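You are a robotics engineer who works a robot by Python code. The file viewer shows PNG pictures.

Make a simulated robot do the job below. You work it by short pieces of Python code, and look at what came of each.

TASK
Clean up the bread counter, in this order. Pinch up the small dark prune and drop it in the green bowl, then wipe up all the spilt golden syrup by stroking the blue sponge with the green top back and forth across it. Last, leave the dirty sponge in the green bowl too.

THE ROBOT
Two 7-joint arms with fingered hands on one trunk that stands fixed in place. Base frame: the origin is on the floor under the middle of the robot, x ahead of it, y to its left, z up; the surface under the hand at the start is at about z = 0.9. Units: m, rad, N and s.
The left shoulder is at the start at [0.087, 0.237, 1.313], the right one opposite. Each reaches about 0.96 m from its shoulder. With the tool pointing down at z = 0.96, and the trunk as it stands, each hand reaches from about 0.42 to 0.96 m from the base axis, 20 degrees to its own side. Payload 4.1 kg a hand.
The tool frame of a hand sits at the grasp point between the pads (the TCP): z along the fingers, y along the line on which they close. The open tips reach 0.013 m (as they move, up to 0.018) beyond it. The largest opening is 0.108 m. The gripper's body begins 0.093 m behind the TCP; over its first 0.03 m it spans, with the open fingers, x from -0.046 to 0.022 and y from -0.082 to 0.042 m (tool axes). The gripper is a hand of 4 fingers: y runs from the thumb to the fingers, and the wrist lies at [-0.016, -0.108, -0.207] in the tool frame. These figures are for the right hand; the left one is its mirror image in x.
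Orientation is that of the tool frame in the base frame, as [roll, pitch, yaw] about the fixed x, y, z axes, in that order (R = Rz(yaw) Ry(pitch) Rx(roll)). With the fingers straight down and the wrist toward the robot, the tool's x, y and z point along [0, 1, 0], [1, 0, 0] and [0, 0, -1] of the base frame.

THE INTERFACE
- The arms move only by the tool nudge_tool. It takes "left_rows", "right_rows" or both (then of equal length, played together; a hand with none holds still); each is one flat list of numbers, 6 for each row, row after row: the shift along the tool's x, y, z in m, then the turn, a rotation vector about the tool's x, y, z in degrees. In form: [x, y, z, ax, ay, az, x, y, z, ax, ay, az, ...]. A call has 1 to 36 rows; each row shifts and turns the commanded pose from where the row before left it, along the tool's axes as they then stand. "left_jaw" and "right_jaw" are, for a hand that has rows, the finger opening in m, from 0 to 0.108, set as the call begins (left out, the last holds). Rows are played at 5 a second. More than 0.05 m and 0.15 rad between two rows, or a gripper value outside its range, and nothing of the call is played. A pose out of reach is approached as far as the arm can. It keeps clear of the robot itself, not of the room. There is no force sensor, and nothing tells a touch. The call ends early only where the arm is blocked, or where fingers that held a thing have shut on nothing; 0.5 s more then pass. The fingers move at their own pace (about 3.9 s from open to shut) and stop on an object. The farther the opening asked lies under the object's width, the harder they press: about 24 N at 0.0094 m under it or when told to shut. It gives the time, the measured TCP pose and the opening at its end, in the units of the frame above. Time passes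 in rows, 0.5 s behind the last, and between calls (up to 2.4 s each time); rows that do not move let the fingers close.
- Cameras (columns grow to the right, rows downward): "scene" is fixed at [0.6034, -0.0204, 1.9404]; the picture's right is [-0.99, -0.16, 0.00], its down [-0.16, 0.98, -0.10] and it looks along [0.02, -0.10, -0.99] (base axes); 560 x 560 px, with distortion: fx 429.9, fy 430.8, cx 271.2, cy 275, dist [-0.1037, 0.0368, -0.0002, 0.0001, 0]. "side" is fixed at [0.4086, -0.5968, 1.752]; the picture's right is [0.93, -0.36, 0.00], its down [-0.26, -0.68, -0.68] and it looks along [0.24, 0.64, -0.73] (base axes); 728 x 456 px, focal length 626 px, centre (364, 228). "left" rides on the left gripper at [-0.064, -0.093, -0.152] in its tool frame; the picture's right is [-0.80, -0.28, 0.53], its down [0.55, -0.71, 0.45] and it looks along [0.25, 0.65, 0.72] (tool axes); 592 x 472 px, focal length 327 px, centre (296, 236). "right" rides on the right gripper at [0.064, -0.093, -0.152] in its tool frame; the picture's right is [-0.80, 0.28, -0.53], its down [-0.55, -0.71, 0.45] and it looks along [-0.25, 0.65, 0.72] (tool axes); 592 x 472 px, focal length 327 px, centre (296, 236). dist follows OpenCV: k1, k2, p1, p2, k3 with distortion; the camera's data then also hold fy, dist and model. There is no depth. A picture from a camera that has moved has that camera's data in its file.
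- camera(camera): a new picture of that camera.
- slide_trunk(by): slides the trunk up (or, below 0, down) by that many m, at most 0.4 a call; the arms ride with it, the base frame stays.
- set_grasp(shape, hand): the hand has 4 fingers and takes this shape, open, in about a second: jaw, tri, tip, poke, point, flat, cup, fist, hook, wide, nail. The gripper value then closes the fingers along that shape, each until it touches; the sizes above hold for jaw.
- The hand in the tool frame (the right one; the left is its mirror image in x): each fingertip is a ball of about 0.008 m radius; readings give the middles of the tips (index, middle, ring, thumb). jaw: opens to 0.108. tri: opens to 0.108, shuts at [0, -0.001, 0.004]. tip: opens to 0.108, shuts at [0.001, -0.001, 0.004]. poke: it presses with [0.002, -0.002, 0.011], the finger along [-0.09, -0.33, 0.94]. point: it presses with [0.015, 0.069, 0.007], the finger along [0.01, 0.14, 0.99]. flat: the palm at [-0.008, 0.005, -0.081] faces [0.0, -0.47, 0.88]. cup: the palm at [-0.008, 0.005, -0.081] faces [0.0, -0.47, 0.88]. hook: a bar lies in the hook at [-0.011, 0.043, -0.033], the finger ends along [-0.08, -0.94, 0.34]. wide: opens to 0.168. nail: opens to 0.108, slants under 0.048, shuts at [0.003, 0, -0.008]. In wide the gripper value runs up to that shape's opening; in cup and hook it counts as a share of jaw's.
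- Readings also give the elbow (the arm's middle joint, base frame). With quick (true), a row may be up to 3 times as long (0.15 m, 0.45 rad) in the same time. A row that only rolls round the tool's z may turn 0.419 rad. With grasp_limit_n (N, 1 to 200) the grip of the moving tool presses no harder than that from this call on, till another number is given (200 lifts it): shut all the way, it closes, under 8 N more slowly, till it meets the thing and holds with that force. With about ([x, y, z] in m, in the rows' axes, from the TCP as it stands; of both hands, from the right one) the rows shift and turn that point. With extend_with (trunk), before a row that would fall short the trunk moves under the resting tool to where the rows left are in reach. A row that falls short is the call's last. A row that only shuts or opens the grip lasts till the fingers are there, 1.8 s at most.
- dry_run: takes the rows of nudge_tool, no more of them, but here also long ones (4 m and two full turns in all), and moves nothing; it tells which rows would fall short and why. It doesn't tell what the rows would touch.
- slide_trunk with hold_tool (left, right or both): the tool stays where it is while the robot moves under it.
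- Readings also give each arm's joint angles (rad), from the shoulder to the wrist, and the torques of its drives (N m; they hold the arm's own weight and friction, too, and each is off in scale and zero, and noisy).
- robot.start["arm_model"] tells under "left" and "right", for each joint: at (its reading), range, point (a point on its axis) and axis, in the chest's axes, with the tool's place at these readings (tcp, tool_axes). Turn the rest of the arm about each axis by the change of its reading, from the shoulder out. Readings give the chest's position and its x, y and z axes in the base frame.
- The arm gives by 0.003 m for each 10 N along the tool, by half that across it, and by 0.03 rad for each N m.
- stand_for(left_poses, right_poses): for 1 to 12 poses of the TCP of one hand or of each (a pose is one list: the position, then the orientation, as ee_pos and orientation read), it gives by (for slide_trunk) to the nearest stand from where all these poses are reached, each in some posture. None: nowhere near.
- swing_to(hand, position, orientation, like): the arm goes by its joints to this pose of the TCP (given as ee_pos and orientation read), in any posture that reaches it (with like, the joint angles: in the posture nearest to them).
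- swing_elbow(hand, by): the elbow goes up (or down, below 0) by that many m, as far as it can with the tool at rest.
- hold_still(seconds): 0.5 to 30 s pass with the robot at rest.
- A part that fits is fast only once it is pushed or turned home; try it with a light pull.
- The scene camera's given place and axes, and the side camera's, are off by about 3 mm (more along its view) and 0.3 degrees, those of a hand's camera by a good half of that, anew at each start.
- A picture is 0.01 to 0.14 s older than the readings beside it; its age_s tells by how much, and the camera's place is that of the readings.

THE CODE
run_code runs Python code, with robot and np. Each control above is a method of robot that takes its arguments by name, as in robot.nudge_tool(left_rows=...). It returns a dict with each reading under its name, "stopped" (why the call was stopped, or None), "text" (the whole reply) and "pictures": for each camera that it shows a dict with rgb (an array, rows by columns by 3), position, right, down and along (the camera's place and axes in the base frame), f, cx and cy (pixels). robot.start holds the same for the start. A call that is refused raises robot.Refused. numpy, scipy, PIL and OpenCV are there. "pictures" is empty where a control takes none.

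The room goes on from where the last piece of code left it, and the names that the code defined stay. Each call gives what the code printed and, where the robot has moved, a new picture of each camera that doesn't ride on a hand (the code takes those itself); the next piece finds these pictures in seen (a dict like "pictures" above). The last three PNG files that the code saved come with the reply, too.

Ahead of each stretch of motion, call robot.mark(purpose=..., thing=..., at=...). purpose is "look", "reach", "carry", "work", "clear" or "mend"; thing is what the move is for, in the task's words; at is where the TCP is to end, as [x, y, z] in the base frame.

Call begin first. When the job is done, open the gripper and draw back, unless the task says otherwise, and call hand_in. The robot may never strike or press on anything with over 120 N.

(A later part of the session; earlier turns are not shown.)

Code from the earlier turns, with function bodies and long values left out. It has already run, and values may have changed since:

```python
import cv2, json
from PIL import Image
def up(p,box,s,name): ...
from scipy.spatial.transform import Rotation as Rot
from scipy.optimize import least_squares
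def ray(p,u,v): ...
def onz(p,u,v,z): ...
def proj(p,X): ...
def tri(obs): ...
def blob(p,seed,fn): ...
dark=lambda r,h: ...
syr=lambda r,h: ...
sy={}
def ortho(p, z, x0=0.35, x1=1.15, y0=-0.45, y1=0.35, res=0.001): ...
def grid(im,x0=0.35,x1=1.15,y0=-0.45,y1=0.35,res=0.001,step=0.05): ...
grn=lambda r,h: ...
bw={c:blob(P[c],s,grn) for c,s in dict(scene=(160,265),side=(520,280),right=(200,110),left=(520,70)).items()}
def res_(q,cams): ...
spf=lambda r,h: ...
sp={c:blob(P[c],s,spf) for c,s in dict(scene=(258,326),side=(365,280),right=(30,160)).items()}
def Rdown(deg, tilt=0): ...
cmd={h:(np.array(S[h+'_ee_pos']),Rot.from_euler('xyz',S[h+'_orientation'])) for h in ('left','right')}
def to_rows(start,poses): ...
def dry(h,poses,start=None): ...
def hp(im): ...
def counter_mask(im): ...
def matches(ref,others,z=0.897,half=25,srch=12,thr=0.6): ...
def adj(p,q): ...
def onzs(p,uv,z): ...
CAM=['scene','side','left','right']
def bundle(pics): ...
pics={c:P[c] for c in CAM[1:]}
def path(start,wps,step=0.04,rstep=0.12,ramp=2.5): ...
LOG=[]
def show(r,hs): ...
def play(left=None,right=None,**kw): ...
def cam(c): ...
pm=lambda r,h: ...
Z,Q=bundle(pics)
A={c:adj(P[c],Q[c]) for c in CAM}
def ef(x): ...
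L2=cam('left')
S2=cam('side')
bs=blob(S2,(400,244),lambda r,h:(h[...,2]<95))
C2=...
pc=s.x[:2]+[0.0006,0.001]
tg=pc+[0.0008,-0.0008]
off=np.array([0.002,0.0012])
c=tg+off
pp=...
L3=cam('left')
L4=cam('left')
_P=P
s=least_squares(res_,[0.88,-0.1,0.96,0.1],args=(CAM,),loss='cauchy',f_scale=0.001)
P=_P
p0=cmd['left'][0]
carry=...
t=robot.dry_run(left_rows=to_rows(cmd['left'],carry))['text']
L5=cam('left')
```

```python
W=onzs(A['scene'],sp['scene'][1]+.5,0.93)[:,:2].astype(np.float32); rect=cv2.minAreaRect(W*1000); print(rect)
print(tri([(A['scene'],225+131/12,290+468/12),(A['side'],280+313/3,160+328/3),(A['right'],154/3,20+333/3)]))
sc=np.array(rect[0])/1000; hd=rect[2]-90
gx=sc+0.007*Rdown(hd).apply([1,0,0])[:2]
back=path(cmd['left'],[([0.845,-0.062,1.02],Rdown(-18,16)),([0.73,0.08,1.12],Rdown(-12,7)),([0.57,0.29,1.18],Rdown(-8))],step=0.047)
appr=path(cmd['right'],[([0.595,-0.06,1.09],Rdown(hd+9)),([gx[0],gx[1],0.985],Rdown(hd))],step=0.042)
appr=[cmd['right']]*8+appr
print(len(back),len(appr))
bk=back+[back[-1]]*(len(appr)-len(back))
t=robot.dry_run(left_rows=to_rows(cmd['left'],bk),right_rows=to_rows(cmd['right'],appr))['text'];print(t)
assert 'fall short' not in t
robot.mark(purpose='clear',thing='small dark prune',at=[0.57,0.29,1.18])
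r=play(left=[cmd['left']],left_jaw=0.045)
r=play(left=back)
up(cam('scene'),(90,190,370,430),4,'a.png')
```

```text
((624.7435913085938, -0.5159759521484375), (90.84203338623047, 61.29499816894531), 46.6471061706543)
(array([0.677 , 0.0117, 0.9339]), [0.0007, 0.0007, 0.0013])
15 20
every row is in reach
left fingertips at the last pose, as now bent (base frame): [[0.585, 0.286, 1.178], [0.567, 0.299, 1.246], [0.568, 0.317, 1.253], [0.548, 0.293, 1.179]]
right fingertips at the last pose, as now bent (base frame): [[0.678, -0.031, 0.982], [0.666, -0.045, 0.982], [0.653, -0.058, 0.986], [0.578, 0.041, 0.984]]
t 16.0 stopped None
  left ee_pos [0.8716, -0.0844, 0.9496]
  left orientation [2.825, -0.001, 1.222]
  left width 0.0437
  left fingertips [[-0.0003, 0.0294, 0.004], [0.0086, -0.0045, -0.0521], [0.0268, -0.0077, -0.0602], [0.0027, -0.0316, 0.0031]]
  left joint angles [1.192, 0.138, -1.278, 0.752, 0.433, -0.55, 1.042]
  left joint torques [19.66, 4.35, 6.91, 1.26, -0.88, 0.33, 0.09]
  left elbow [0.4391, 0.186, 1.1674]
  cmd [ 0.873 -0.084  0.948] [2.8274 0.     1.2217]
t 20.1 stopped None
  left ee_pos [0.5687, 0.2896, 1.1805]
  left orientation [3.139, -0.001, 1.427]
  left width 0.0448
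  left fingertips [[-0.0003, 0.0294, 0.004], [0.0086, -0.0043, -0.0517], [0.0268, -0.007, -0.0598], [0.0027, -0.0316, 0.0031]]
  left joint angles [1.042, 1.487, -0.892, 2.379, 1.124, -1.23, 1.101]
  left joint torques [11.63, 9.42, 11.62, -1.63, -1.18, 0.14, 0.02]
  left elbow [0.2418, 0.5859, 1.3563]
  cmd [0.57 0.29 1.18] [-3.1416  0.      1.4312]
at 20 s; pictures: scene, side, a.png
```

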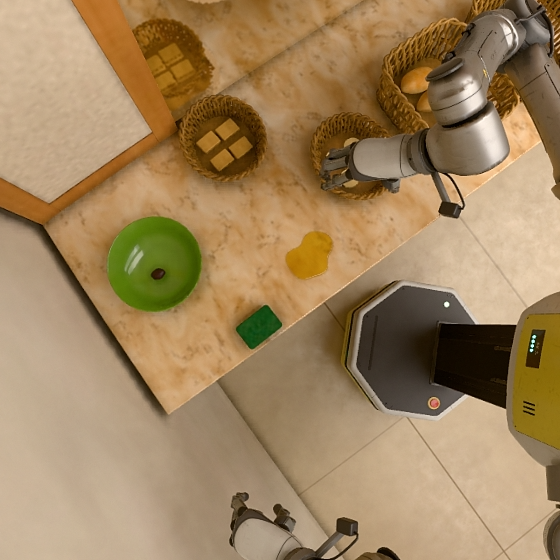

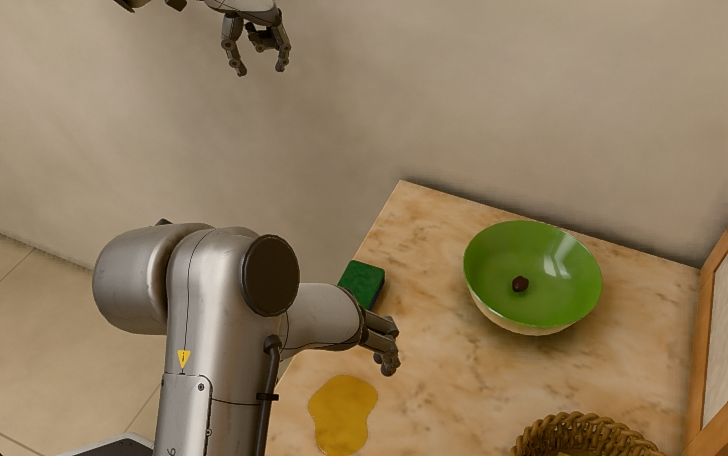

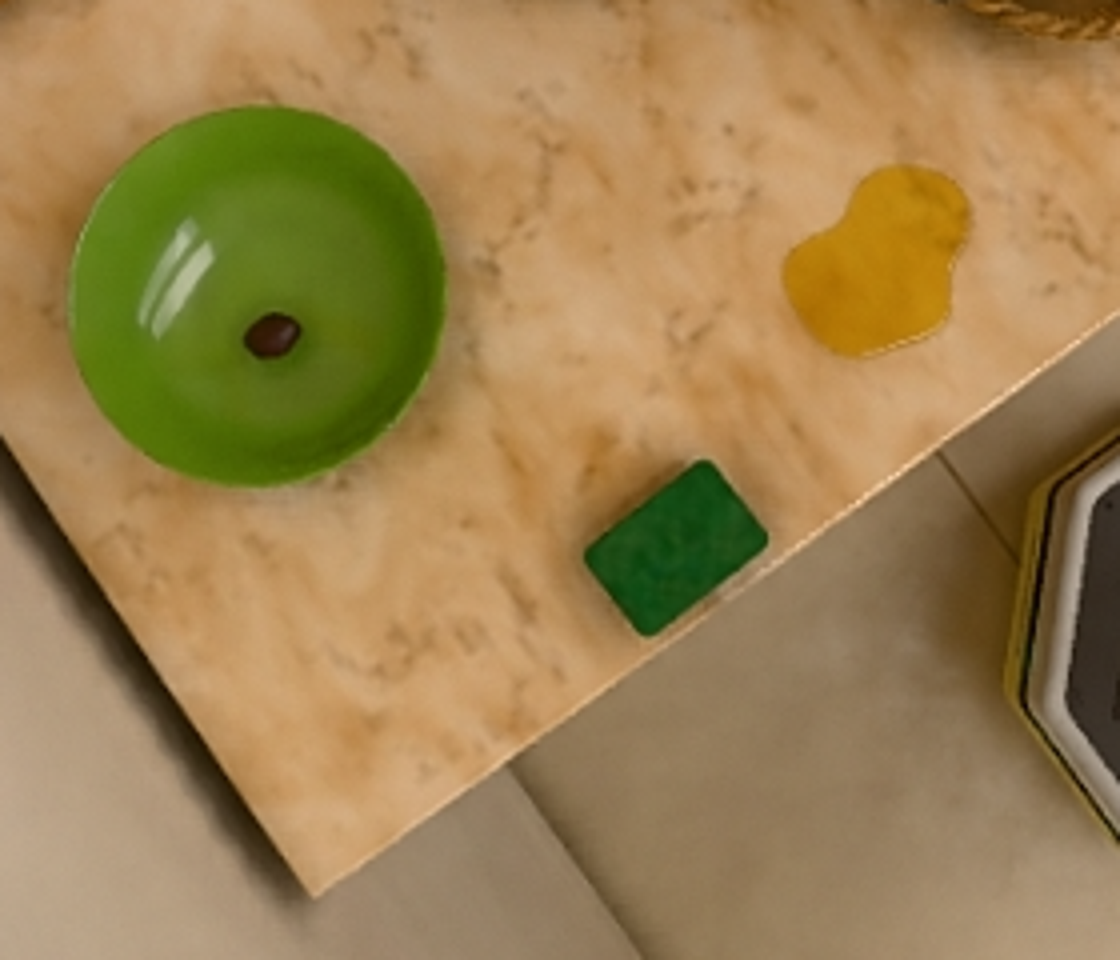

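```python
SC0=cam('scene'); SD0=cam('side'); R0=cam('right')
cmd['right']=(np.mean([x['right_ee_pos'] for x in LOG],0),Rdown(0)); print(cmd['right'][0])
appr=path(cmd['right'],[([0.595,-0.06,1.09],Rdown(hd+9)),([gx[0],gx[1],0.985],Rdown(hd))],step=0.042)
robot.mark(purpose='reach',thing='blue sponge with the green top',at=[float(gx[0]),float(gx[1]),0.921])
r=play(right=appr,right_jaw=0.088)
R1=cam('right'); up(R1,(0,0,592,472),2,'a.png'); up(cam('side'),(300,220,420,340),7,'b.png')
```

```text
[ 0.4829 -0.2802  1.1999]
t 23.7 stopped None
  right ee_pos [0.6293, 0.0056, 0.9857]
  right orientation [-3.141, -0.003, 0.815]
  right width 0.0884
  right fingertips [[0.0088, 0.0517, 0.0036], [-0.0099, 0.0508, 0.0043], [-0.0275, 0.0533, -0.0006], [-0.0057, -0.0508, 0.0031]]
  right joint angles [1.452, 0.393, -1.414, 1.421, -2.203, 1.719, -1.07]
  right joint torques [29.03, 6.56, 7.17, -0.29, 0.19, 0.28, -0.02]
  right elbow [0.4742, -0.253, 1.2844]
  cmd [0.6295 0.0046 0.985 ] [3.1416 0.     0.8141]
at 24 s; pictures: scene, side, a.png, b.png
```

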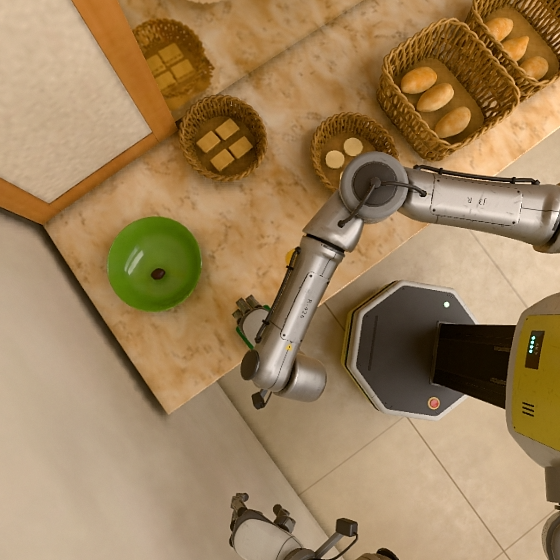

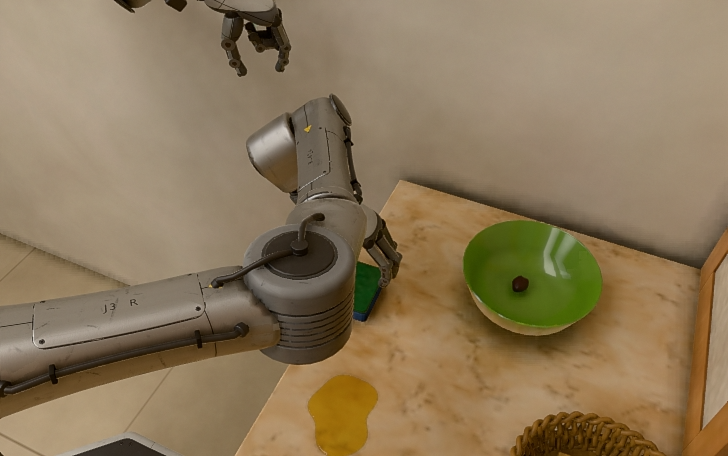

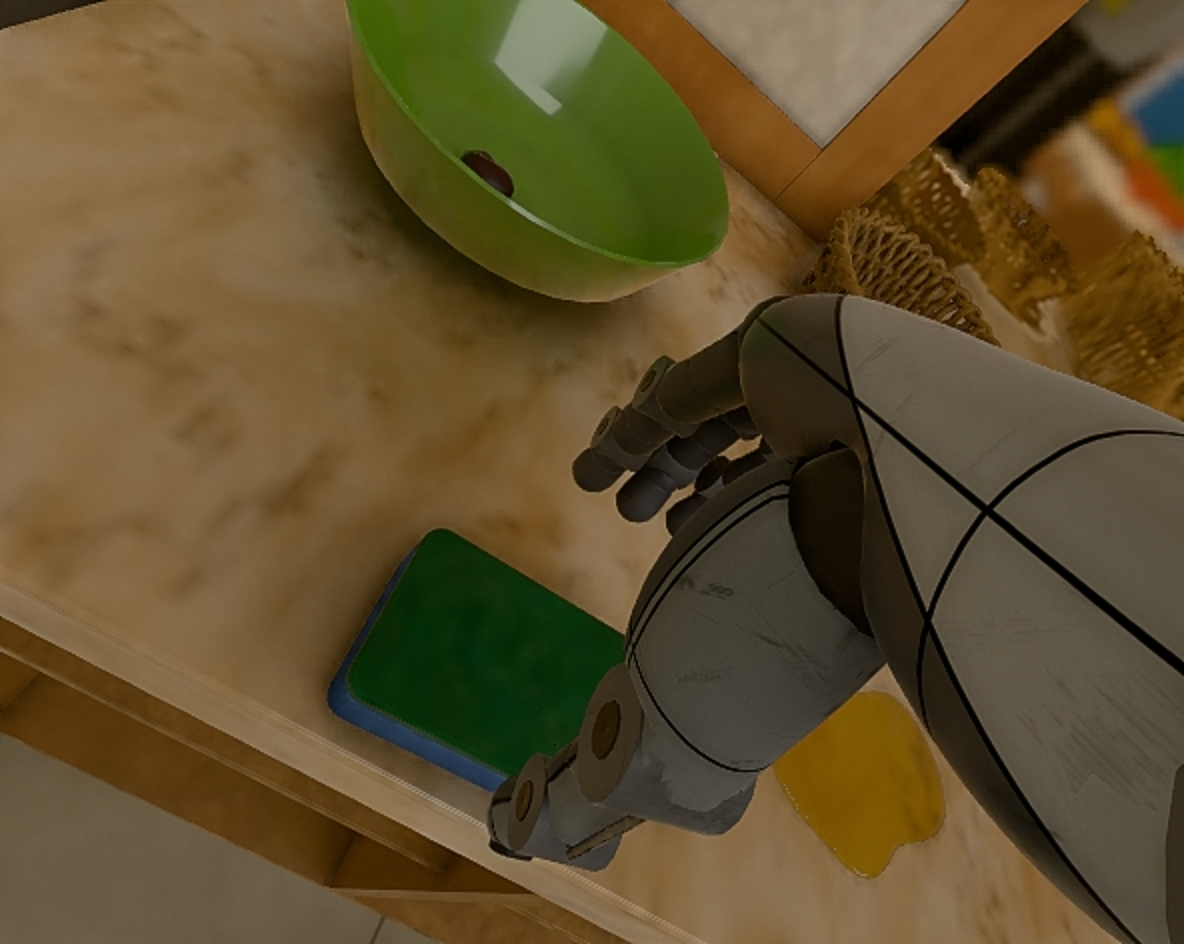

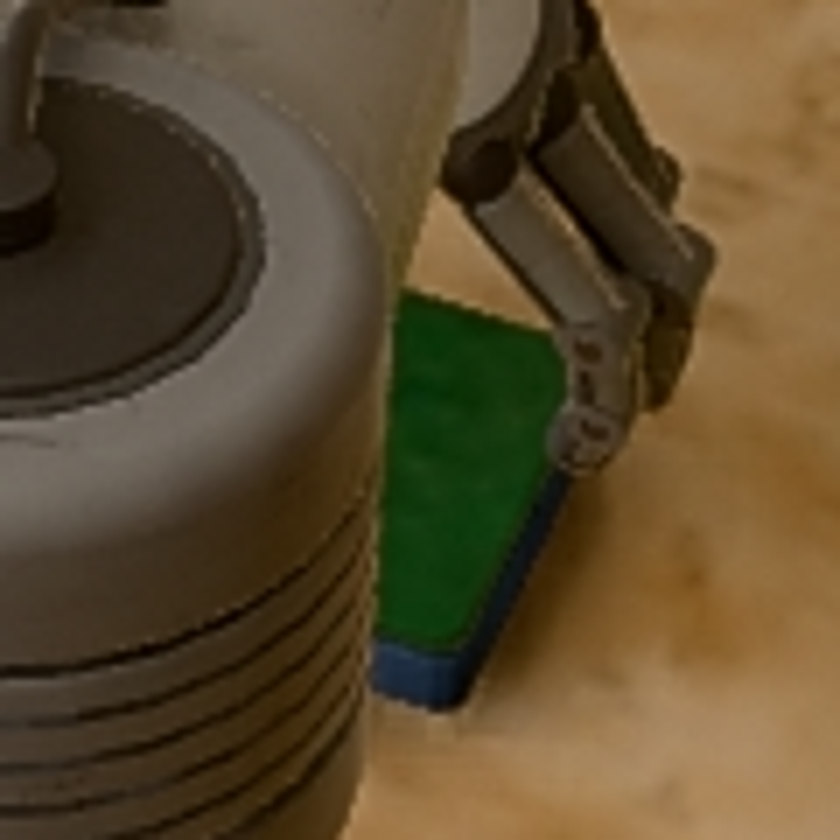

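```python
pics['right_1']=R1; pics['left_2']=L2
Z,Q=bundle(pics);print(Q)
A={c:adj(P[c],Q[c]) for c in CAM}
R1a=adj(R1,Q['right'])
print(tri([(A['scene'],225+131/12,290+468/12),(A['side'],280+313/3,160+328/3),(A['right'],154/3,20+333/3),(R1a,437/2,528/2)]))
W=onzs(A['scene'],sp['scene'][1]+.5,0.933)[:,:2].astype(np.float32); rect=cv2.minAreaRect(W*1000); print(rect)
def boxpts(c,hd,L=0.092,Wd=0.062,z=0.933):
    Rr=Rdown(hd); return np.array([np.r_[c,z]+Rr.apply([a*L/2,b*Wd/2,0]) for a,b in((1,1),(1,-1),(-1,-1),(-1,1))])
sc=np.array(rect[0])/1000; hd=rect[2]-90
im=cv2.resize(np.clip(R1['rgb']*1.6,0,255).astype(np.uint8),None,fx=4,fy=4,interpolation=cv2.INTER_CUBIC)
for z,col in((0.933,(255,0,0)),(0.901,(255,255,0))):
    cv2.polylines(im,[(proj(R1a,boxpts(sc,hd,z=z))*4).astype(np.int32)],True,col,1)
T=np.array(r['right_ee_pos'])+Rot.from_euler('xyz',r['right_orientation']).apply(r['right_fingertips'])
for pz,col in ((R1,(255,0,0)),(R1a,(0,255,0))):
  for X in T:
    u,v=proj(pz,X)[0]*4; cv2.circle(im,(int(u),int(v)),int(4*327*0.008/((X-pz['position'])@pz['along'])),col,1)
Image.fromarray(im[800:1800,550:1550]).save('a.png')
Image.fromarray(grid(ortho(adj(seen['scene'],Q['scene']),0.96,0.2,0.9,-0.65,0.05),0.2,0.9,-0.65,0.05)).save('b.png')
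Image.fromarray(grid(ortho(adj(SC0,Q['scene']),0.901,0.35,0.75,-0.4,0.0,0.0005),0.35,0.75,-0.4,0.0,0.0005)).save('c.png')
```

```text
{'side': 133, 'left': 32, 'right': 172, 'left_1': 16, 'right_1': 37, 'left_2': 11}
z 0.8997092393397388 +- 0.0014660128109134055 rms 1.1113897064937233
{'scene': array([ 0.0012, -0.0007,  0.0048,  0.0037,  0.0032,  0.0018]), 'side': array([ 0.    ,  0.0011, -0.0016, -0.0026,  0.0001, -0.0002]), 'left': array([-0.    , -0.0002, -0.0073, -0.0017,  0.0012,  0.0012]), 'right': array([ 0.0018,  0.0005,  0.0044,  0.001 , -0.002 ,  0.0005])}
(array([0.6774, 0.011 , 0.9319]), [0.0004, 0.0009, 0.0015, 0.0004])
((624.6951293945312, -1.7055130004882812), (90.71209716796875, 61.207523345947266), 46.65224838256836)
at 24 s; pictures: a.png, b.png, c.png
```

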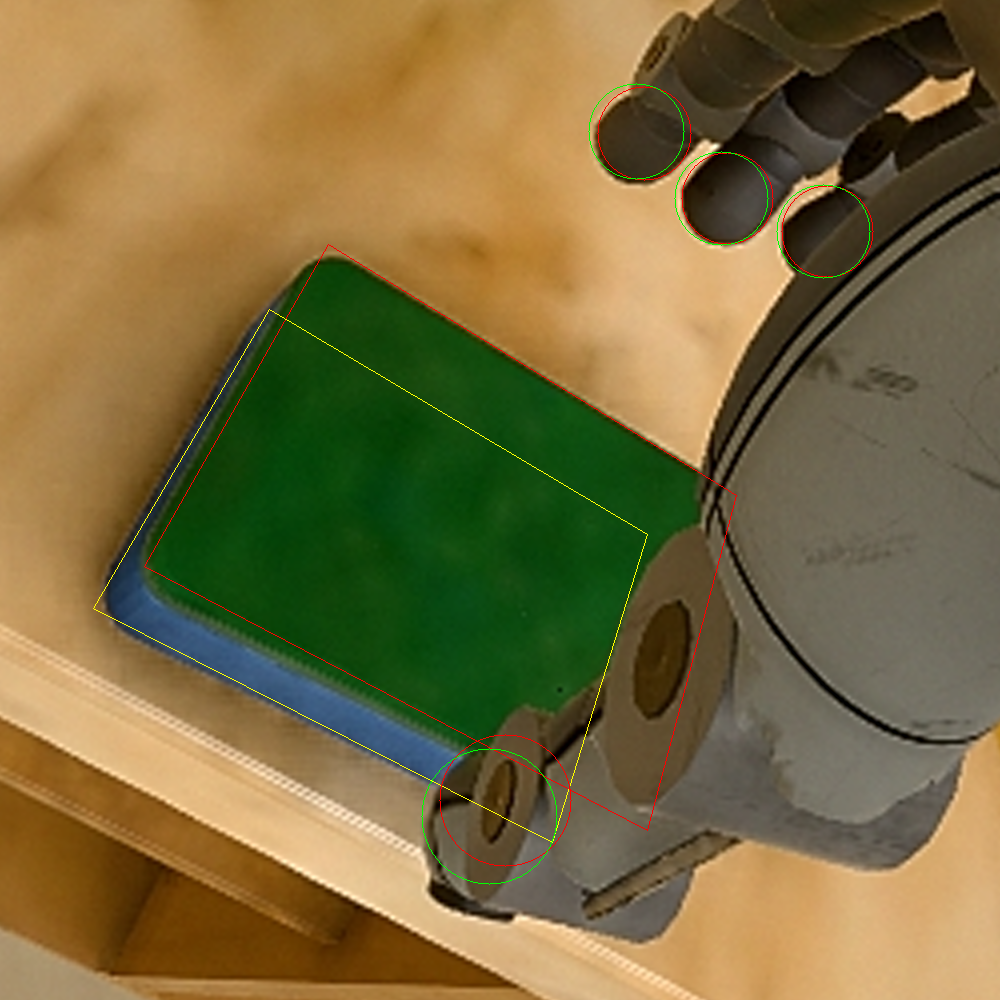

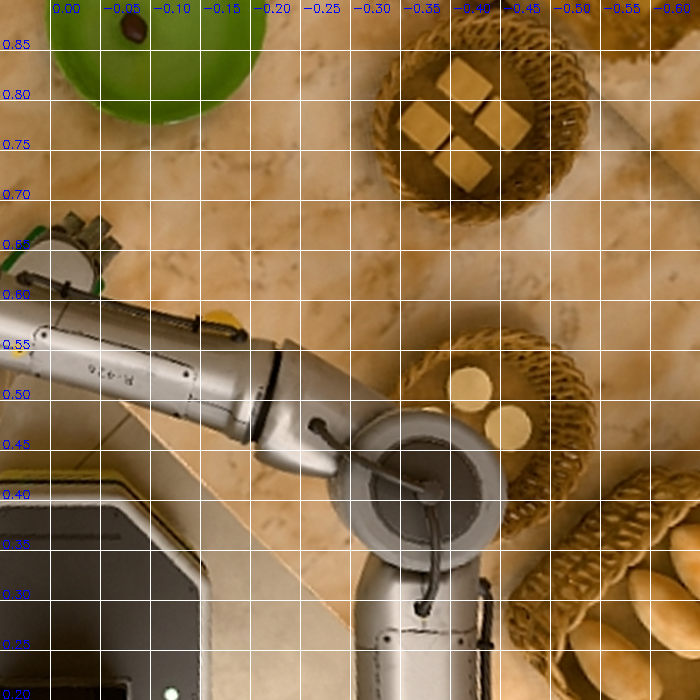

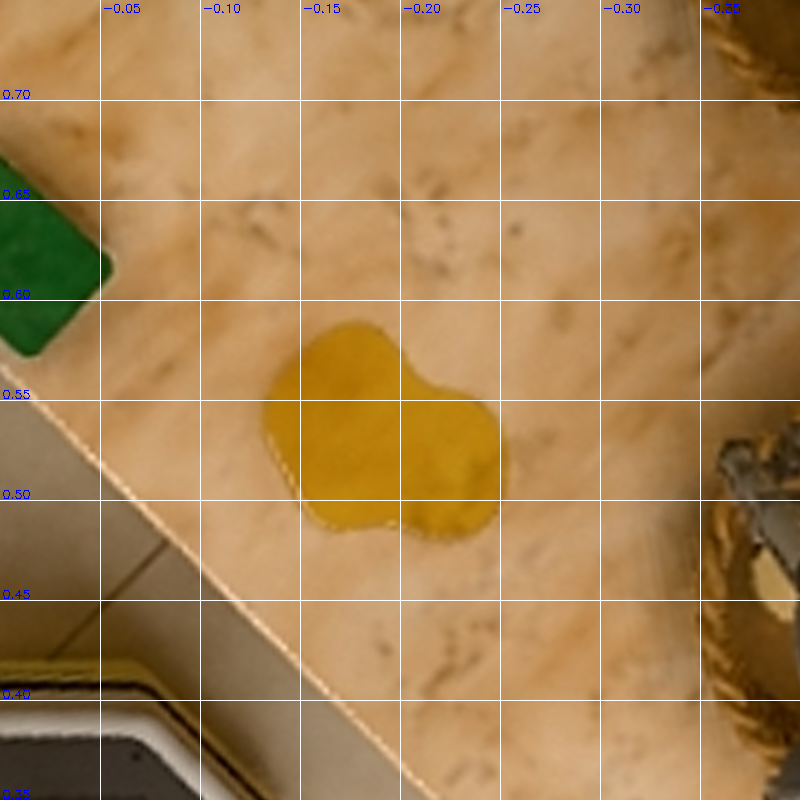

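```python
gx=sc+0.008*Rdown(hd).apply([1,0,0])[:2]
robot.mark(purpose='reach',thing='blue sponge with the green top',at=[float(gx[0]),float(gx[1]),0.92])
r=play(right=path(cmd['right'],[([gx[0],gx[1],0.9195],Rdown(hd))],step=0.022))
R2=cam('right'); up(R2,(0,0,592,472),2,'a.png')
```

```text
t 25.4 stopped None
  right ee_pos [0.6293, 0.0035, 0.9209]
  right orientation [-3.141, -0.002, 0.815]
  right width 0.0884
  right fingertips [[0.0088, 0.0517, 0.0036], [-0.0099, 0.0508, 0.0043], [-0.0275, 0.0533, -0.0006], [-0.0057, -0.0508, 0.0031]]
  right joint angles [1.365, 0.34, -1.456, 1.349, -2.285, 1.649, -1.054]
  right joint torques [27.99, 5.86, 7.01, 0.21, 0.07, 0.2, 0.03]
  right elbow [0.4659, -0.2422, 1.244]
  cmd [0.6302 0.0041 0.9195] [3.1416 0.     0.8142]
at 25 s; pictures: scene, side, a.png
```

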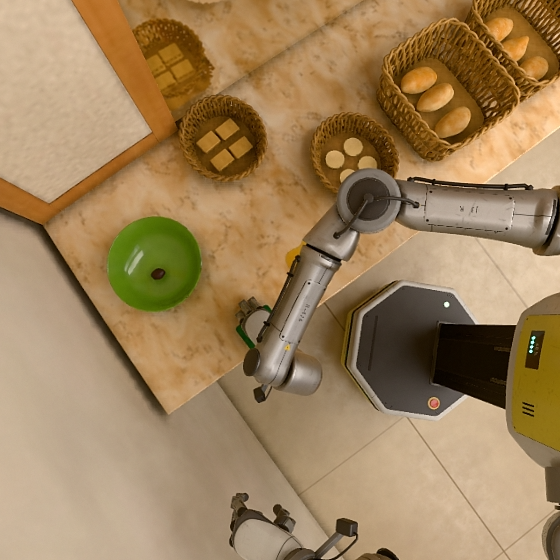

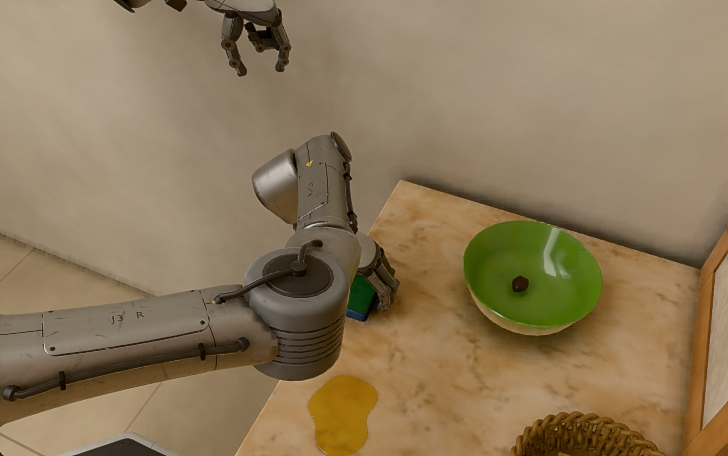

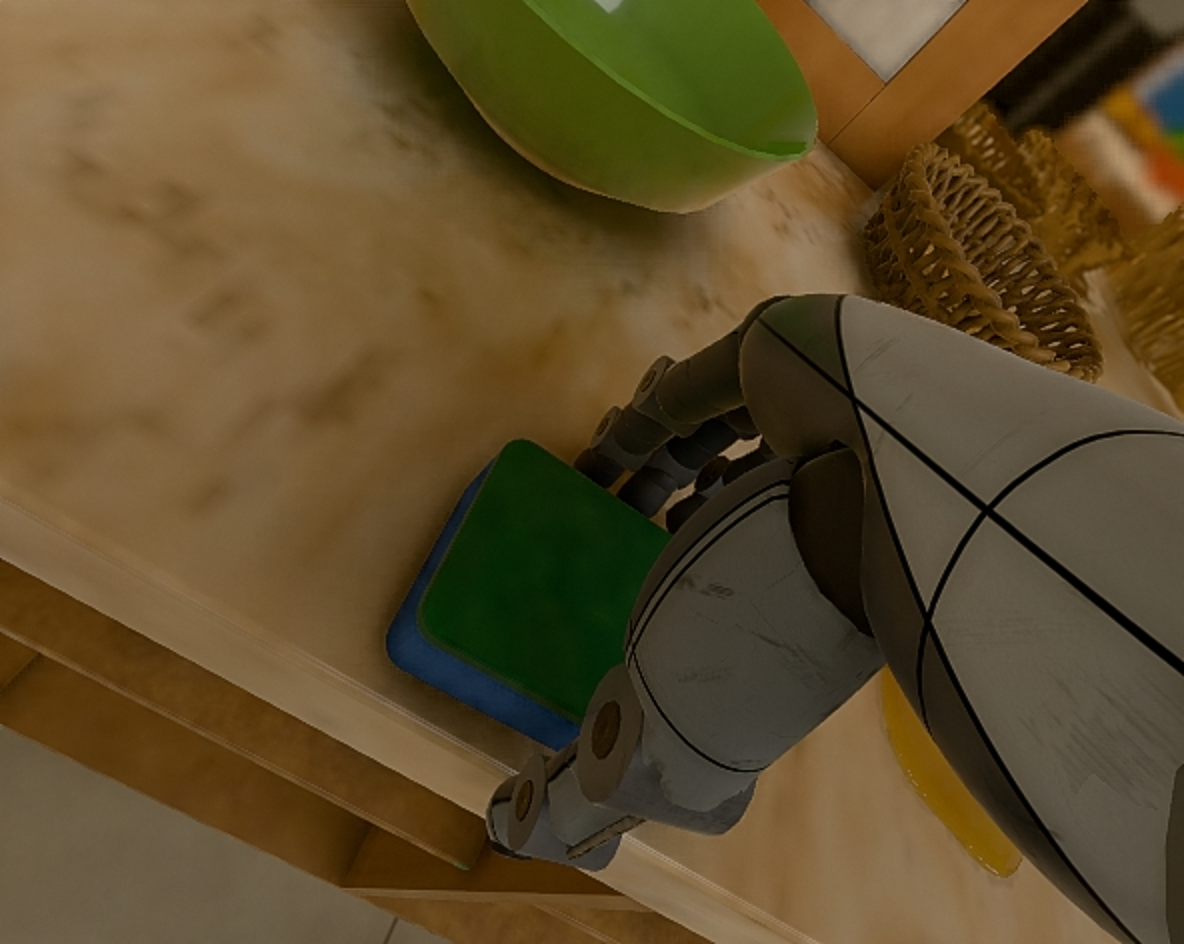

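```python
r=play(right=[cmd['right']],right_jaw=0.0,grasp_limit_n=20)
R3=cam('right'); up(R3,(0,0,592,472),2,'a.png'); print(R3['position'],R2['position'])
dry('right',[([0.62,-0.08,0.95],Rdown(-25)),([0.61,-0.15,0.917],Rdown(-10)),([0.47,-0.15,0.917],Rdown(-10)),([0.59,-0.23,0.917],Rdown(-10)),([0.45,-0.22,0.917],Rdown(-10))])
```

```text
t 30.1 stopped None
  right ee_pos [0.628, 0.0057, 0.9231]
  right orientation [-3.14, -0.002, 0.815]
  right width 0.0084
  right fingertips [[0.008, -0.0014, 0.0032], [-0.0095, -0.0003, 0.0044], [-0.0288, 0.0035, -0.0011], [-0.0034, -0.0352, 0.0036]]
  right joint angles [1.365, 0.34, -1.454, 1.349, -2.283, 1.649, -1.056]
  right joint torques [27.01, 5.95, 6.53, 0.92, 0.25, 0.14, -0.06]
  right elbow [0.469, -0.2411, 1.245]
  cmd [0.6302 0.0041 0.9195] [3.1416 0.     0.8142]
[0.6052 0.1154 1.0744] [0.6042 0.1161 1.0726]
right every row is in reach
right fingertips at the last pose, as now bent (base frame): [[0.448, -0.211, 0.915], [0.447, -0.229, 0.914], [0.447, -0.247, 0.918], [0.414, -0.216, 0.915]]
at 30 s; pictures: scene, side, a.png
```

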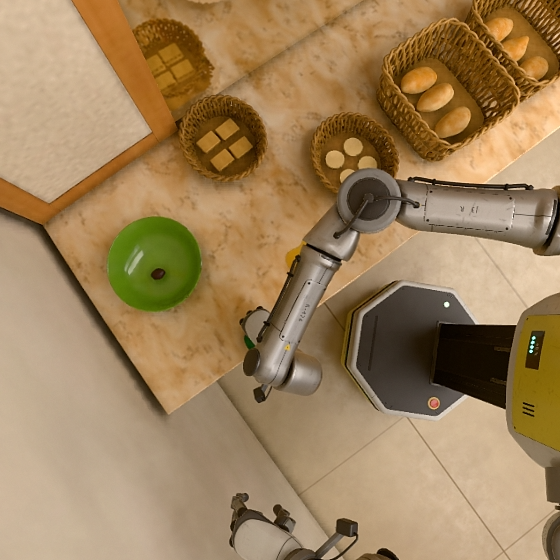

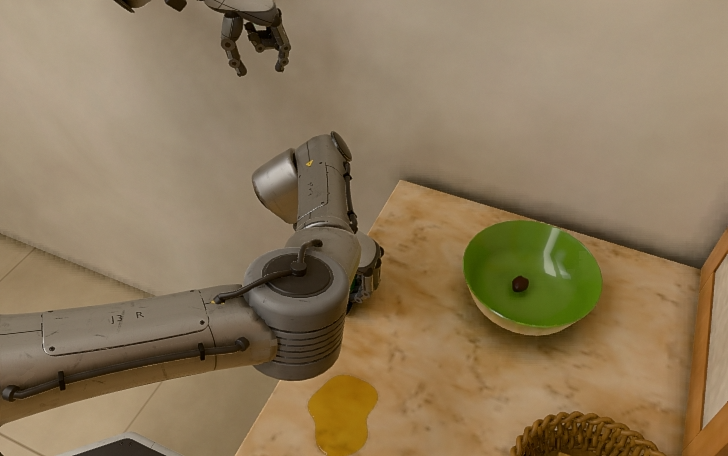

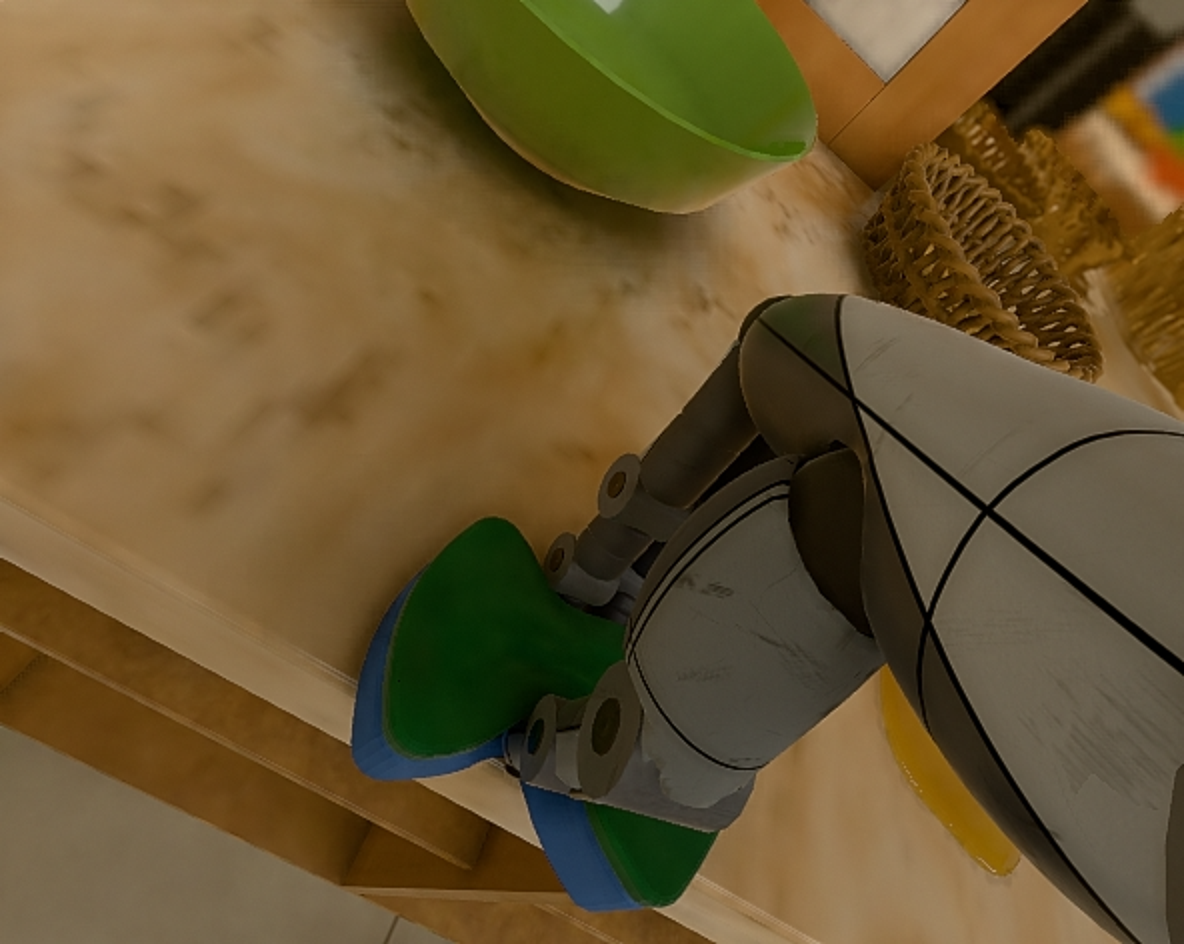

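```python
robot.mark(purpose='mend',thing='blue sponge with the green top',at=[float(gx[0]),float(gx[1]),0.92])
r=play(right=[cmd['right']],right_jaw=0.036)
R4=cam('right'); up(R4,(0,0,592,472),2,'a.png'); print(R4['position']); print(r['text'])
```

```text
t 31.4 stopped None
  right ee_pos [0.6282, 0.0042, 0.921]
  right orientation [-3.141, -0.002, 0.815]
  right width 0.0399
  right fingertips [[0.0085, 0.0303, 0.004], [-0.01, 0.0282, 0.0041], [-0.0268, 0.0292, -0.0001], [-0.0004, -0.0221, 0.0026]]
  right joint angles [1.365, 0.34, -1.456, 1.349, -2.283, 1.649, -1.054]
  right joint torques [28.53, 5.48, 6.81, 0.69, 0.12, 0.15, 0.05]
  right elbow [0.469, -0.2392, 1.245]
  cmd [0.6302 0.0041 0.9195] [3.1416 0.     0.8142]
[0.604  0.1149 1.0739]
time: 31.4
left_ee_pos: [0.568, 0.2908, 1.1806]
left_orientation: [3.139, -0.001, 1.427]
left_width: 0.0448
left_shape: tip
left_fingertips: [[-0.0003, 0.0294, 0.004], [0.0086, -0.0043, -0.0517], [0.0268, -0.007, -0.0598], [0.0027, -0.0316, 0.0031]]
left_joint angles: [1.051, 1.492, -0.904, 2.382, 1.122, -1.225, 1.108]
left_joint torques: [11.81, 9.17, 11.62, -2.24, -1.14, 0.27, 0.11]
left_elbow: [0.2422, 0.5864, 1.3544]
right_ee_pos: [0.6282, 0.0042, 0.921]
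right_orientation: [-3.141, -0.002, 0.815]
right_width: 0.0399
right_shape: jaw
right_fingertips: [[0.0085, 0.0303, 0.004], [-0.01, 0.0282, 0.0041], [-0.0268, 0.0292, -0.0001], [-0.0004, -0.0221, 0.0026]]
right_joint angles: [1.365, 0.34, -1.456, 1.349, -2.283, 1.649, -1.054]
right_joint torques: [28.53, 5.48, 6.81, 0.69, 0.12, 0.15, 0.05]
right_elbow: [0.469, -0.2392, 1.245]
right joints allow a turn about the tool's z of: [1.745, -1.571]
trunk travel left (down, up): [-0.812, 0.128]
chest position: [0.0061, 0.0013, 1.3041]
chest axes: [[1.0, 0.0, -0.0041], [0.0, 1.0, -0.0017], [0.0041, 0.0017, 1.0]]
at 32 s; pictures: scene, side, a.png
```

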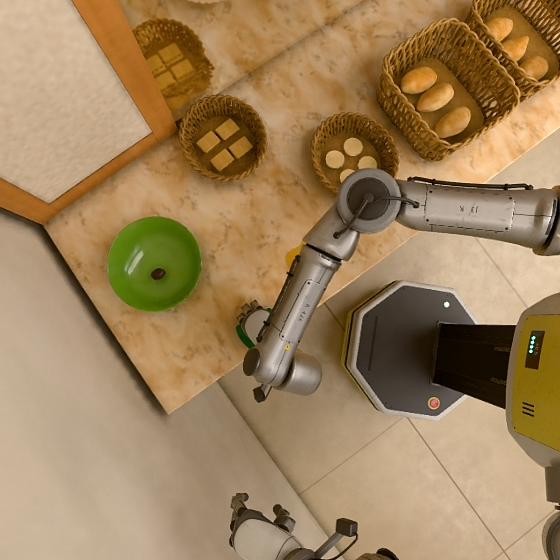

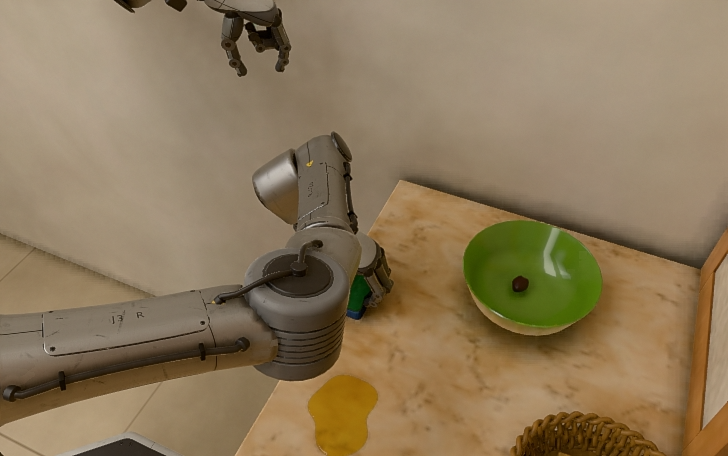

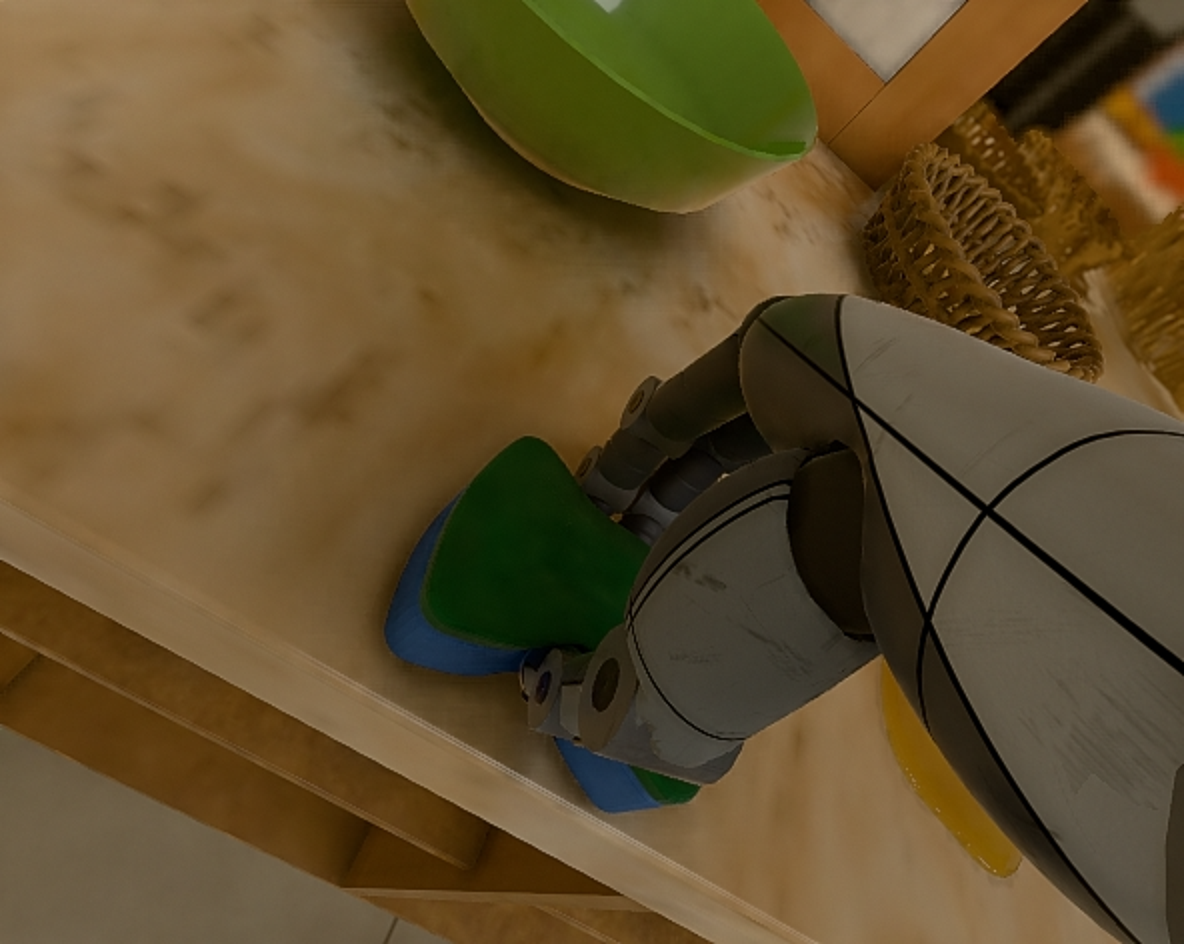

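```python
SY=onzs(A['scene'],sy['scene'][1]+.5,0.9)[:,:2]
H=-10; RW=Rdown(H); U=RW.apply([0,1,0])[:2]; Vv=RW.apply([1,0,0])[:2]
a,b=SY@U,SY@Vv; print(a.min(),a.max(),b.min(),b.max())
C0=U*(a.min()+a.max())/2+Vv*(b.min()+b.max())/2; print(C0)
def wp(u,v,z=0.916): return (np.r_[C0+U*u+Vv*(v+0.008),z],RW)
st=wp(0.078,0.028)
robot.mark(purpose='carry',thing='blue sponge with the green top',at=[float(x) for x in st[0]])
p0=cmd['right'][0]
pp=path(cmd['right'],[(p0+[0.002,-0.01,0.022],Rdown(hd+2)),(st[0]+[0,0.02,0.022],Rdown(H-3)),st],step=0.026)
r=play(right=pp)
R5=cam('right'); up(R5,(0,0,592,472),2,'a.png'); print(R5['position'])
```

```text
0.5090318395521173 0.609690409949035 -0.15928780891741387 -0.03645286160407031
[ 0.5339 -0.1935]
t 34.1 stopped None
  right ee_pos [0.6148, -0.1704, 0.9195]
  right orientation [-3.138, 0.002, 1.394]
  right width 0.0363
  right fingertips [[0.0089, 0.029, 0.0054], [-0.0109, 0.0266, 0.0041], [-0.0291, 0.0245, 0.0011], [-0.0023, -0.0293, 0.004]]
  right joint angles [1.316, 0.906, -1.593, 1.81, -2.41, 1.14, -1.48]
  right joint torques [23.07, 7.99, 5.28, 0.17, 0.3, 0.34, -0.2]
  right elbow [0.4121, -0.4406, 1.299]
  cmd [ 0.6169 -0.1716  0.916 ] [3.1416 0.     1.3963]
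[ 0.5348 -0.091   1.0704]
at 34 s; pictures: scene, side, a.png
```

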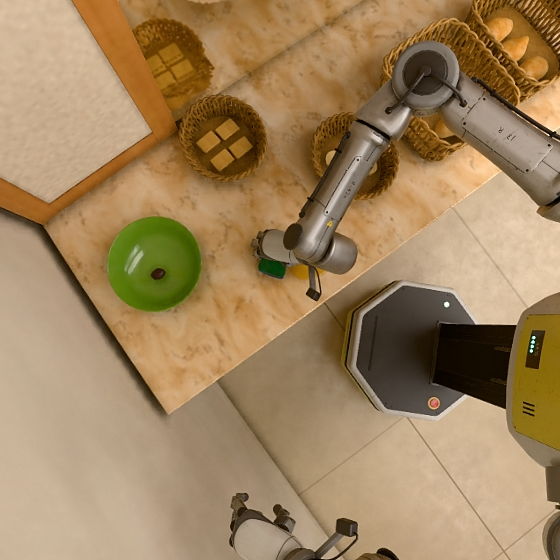

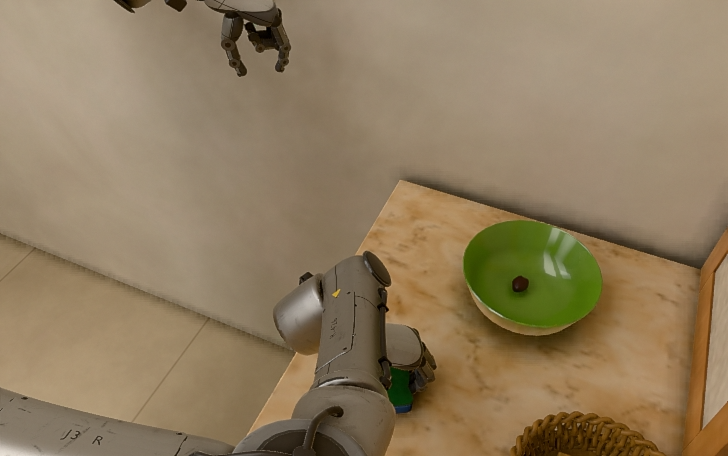

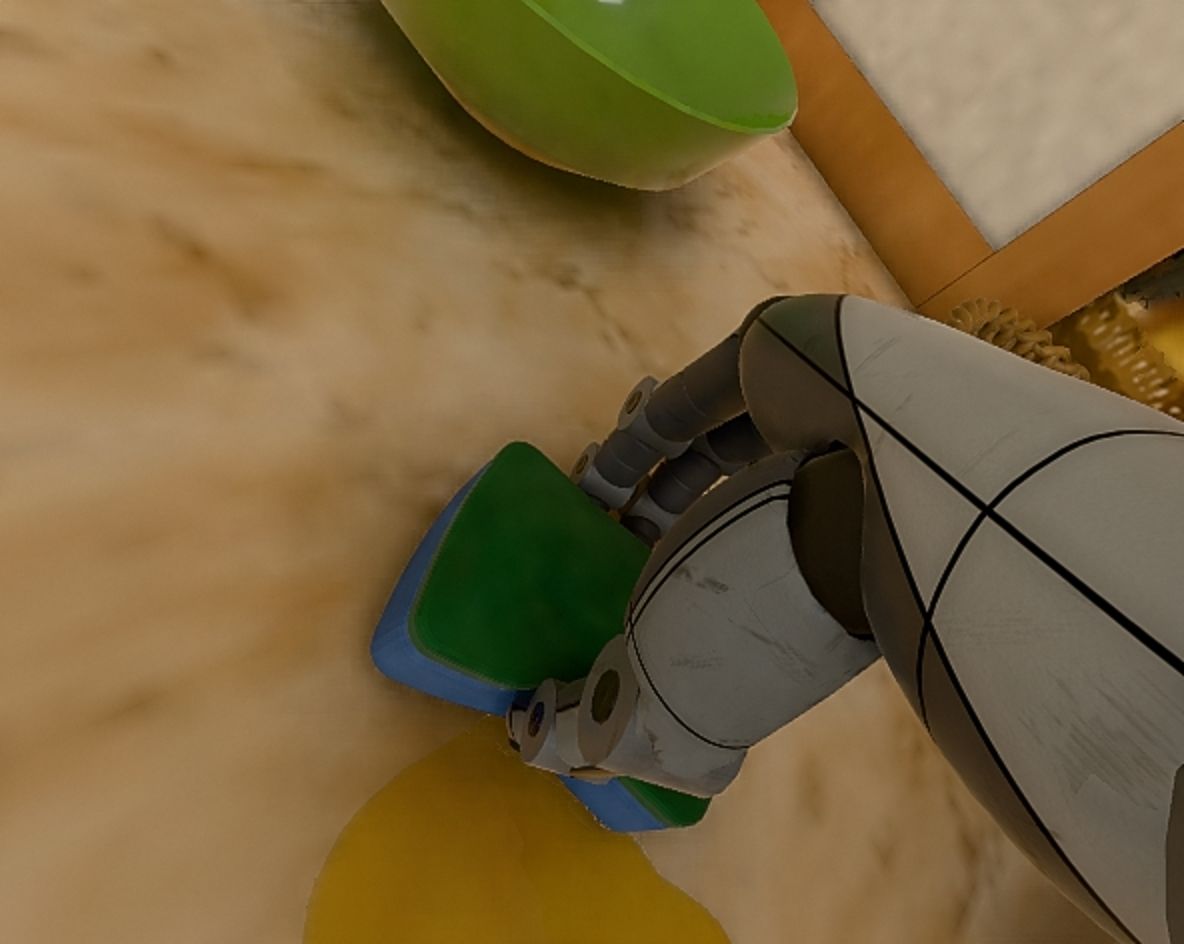

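```python
def strokes(ends,n=7,z=0.915):
    out=[]
    for (u0,v0),(u1,v1) in zip(ends[:-1],ends[1:]):
        for k in range(1,n+1):
            w=(1-np.cos(np.pi*k/n))/2
            out.append(wp(u0+(u1-u0)*w,v0+(v1-v0)*k/n,z))
    return out
pp=strokes([(0.078,0.028),(-0.066,0.028),(0.078,0.028)])
robot.mark(purpose='work',thing='spilt golden syrup',at=[float(x) for x in pp[-1][0]])
r=play(right=pp)
R6=cam('right'); up(R6,(0,0,592,472),2,'a.png'); print(R6['position'])
```

```text
t 37.7 stopped None
  right ee_pos [0.6139, -0.17, 0.9166]
  right orientation [-3.134, 0.003, 1.396]
  right width 0.0371
  right fingertips [[0.0094, 0.0288, 0.0038], [-0.0109, 0.0266, 0.0041], [-0.0284, 0.0289, 0.0005], [-0.0023, -0.0293, 0.004]]
  right joint angles [1.309, 0.904, -1.583, 1.81, -2.41, 1.147, -1.485]
  right joint torques [24.34, 8.25, 6.08, -0.52, -0.18, 0.02, -0.05]
  right elbow [0.4125, -0.4439, 1.2916]
  cmd [ 0.6169 -0.1716  0.915 ] [3.1416 0.     1.3963]
[ 0.5336 -0.0901  1.0707]
at 38 s; pictures: scene, side, a.png
```

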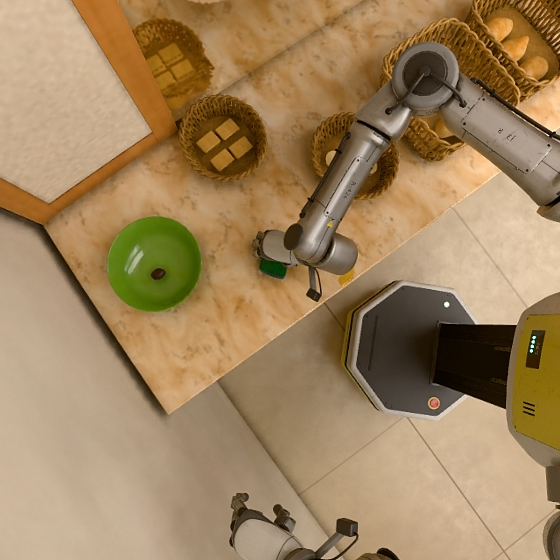

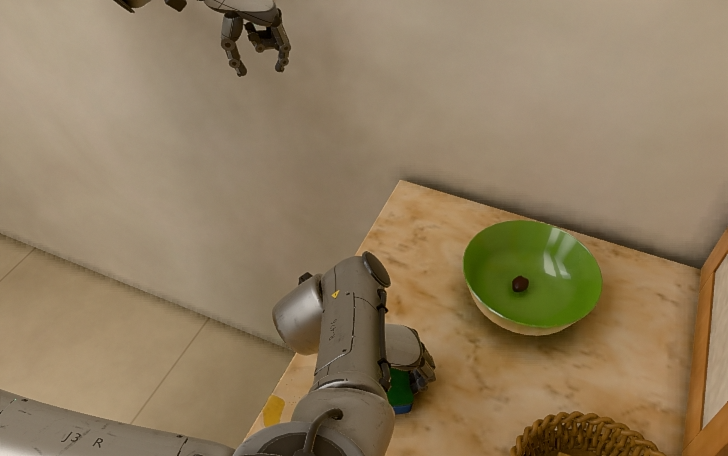

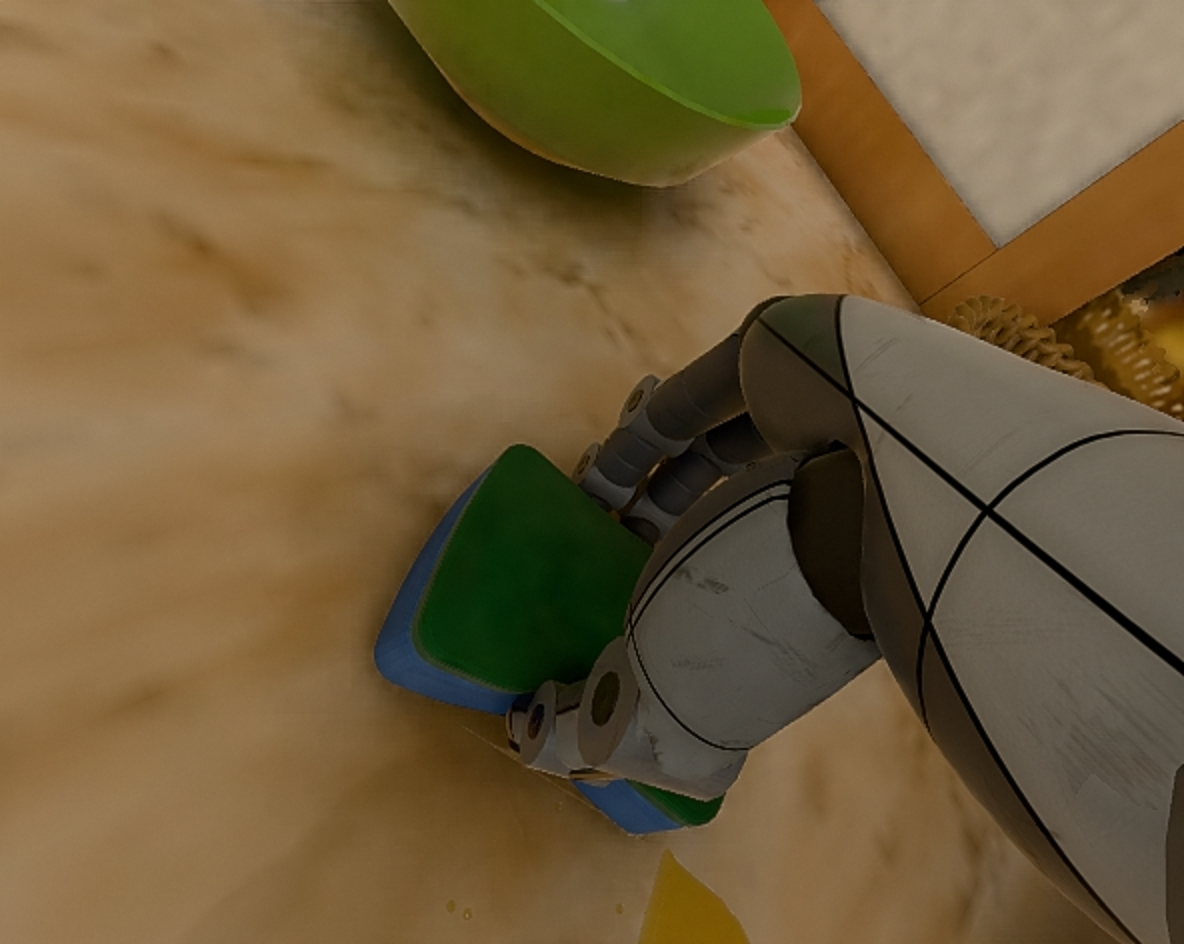

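```python
BX=(0.36,0.72,-0.38,-0.02,0.0006)
def views3(name='a.png',g=True):
    ps={c:cam(c) for c in ('scene','side','right')}
    ims=[ortho(adj(ps[c],Q[c]),0.9003,*BX) for c in ps]+[ortho(adj(SC0,Q['scene']),0.9003,*BX)]
    ims[2]=np.clip(ims[2]*1.35,0,255).astype(np.uint8)
    if g: ims=[cv2.addWeighted(grid(i,*BX),0.45,i,0.55,0) for i in ims]
    Image.fromarray(np.vstack([np.hstack(ims[:2]),np.hstack(ims[2:])])).save(name); return ps
ps=views3()
up(ps['side'],(230,366,330,456),9,'b.png'); up(ps['scene'],(300,240,400,340),9,'c.png')
```

```text
at 40 s; pictures: a.png, b.png, c.png
```

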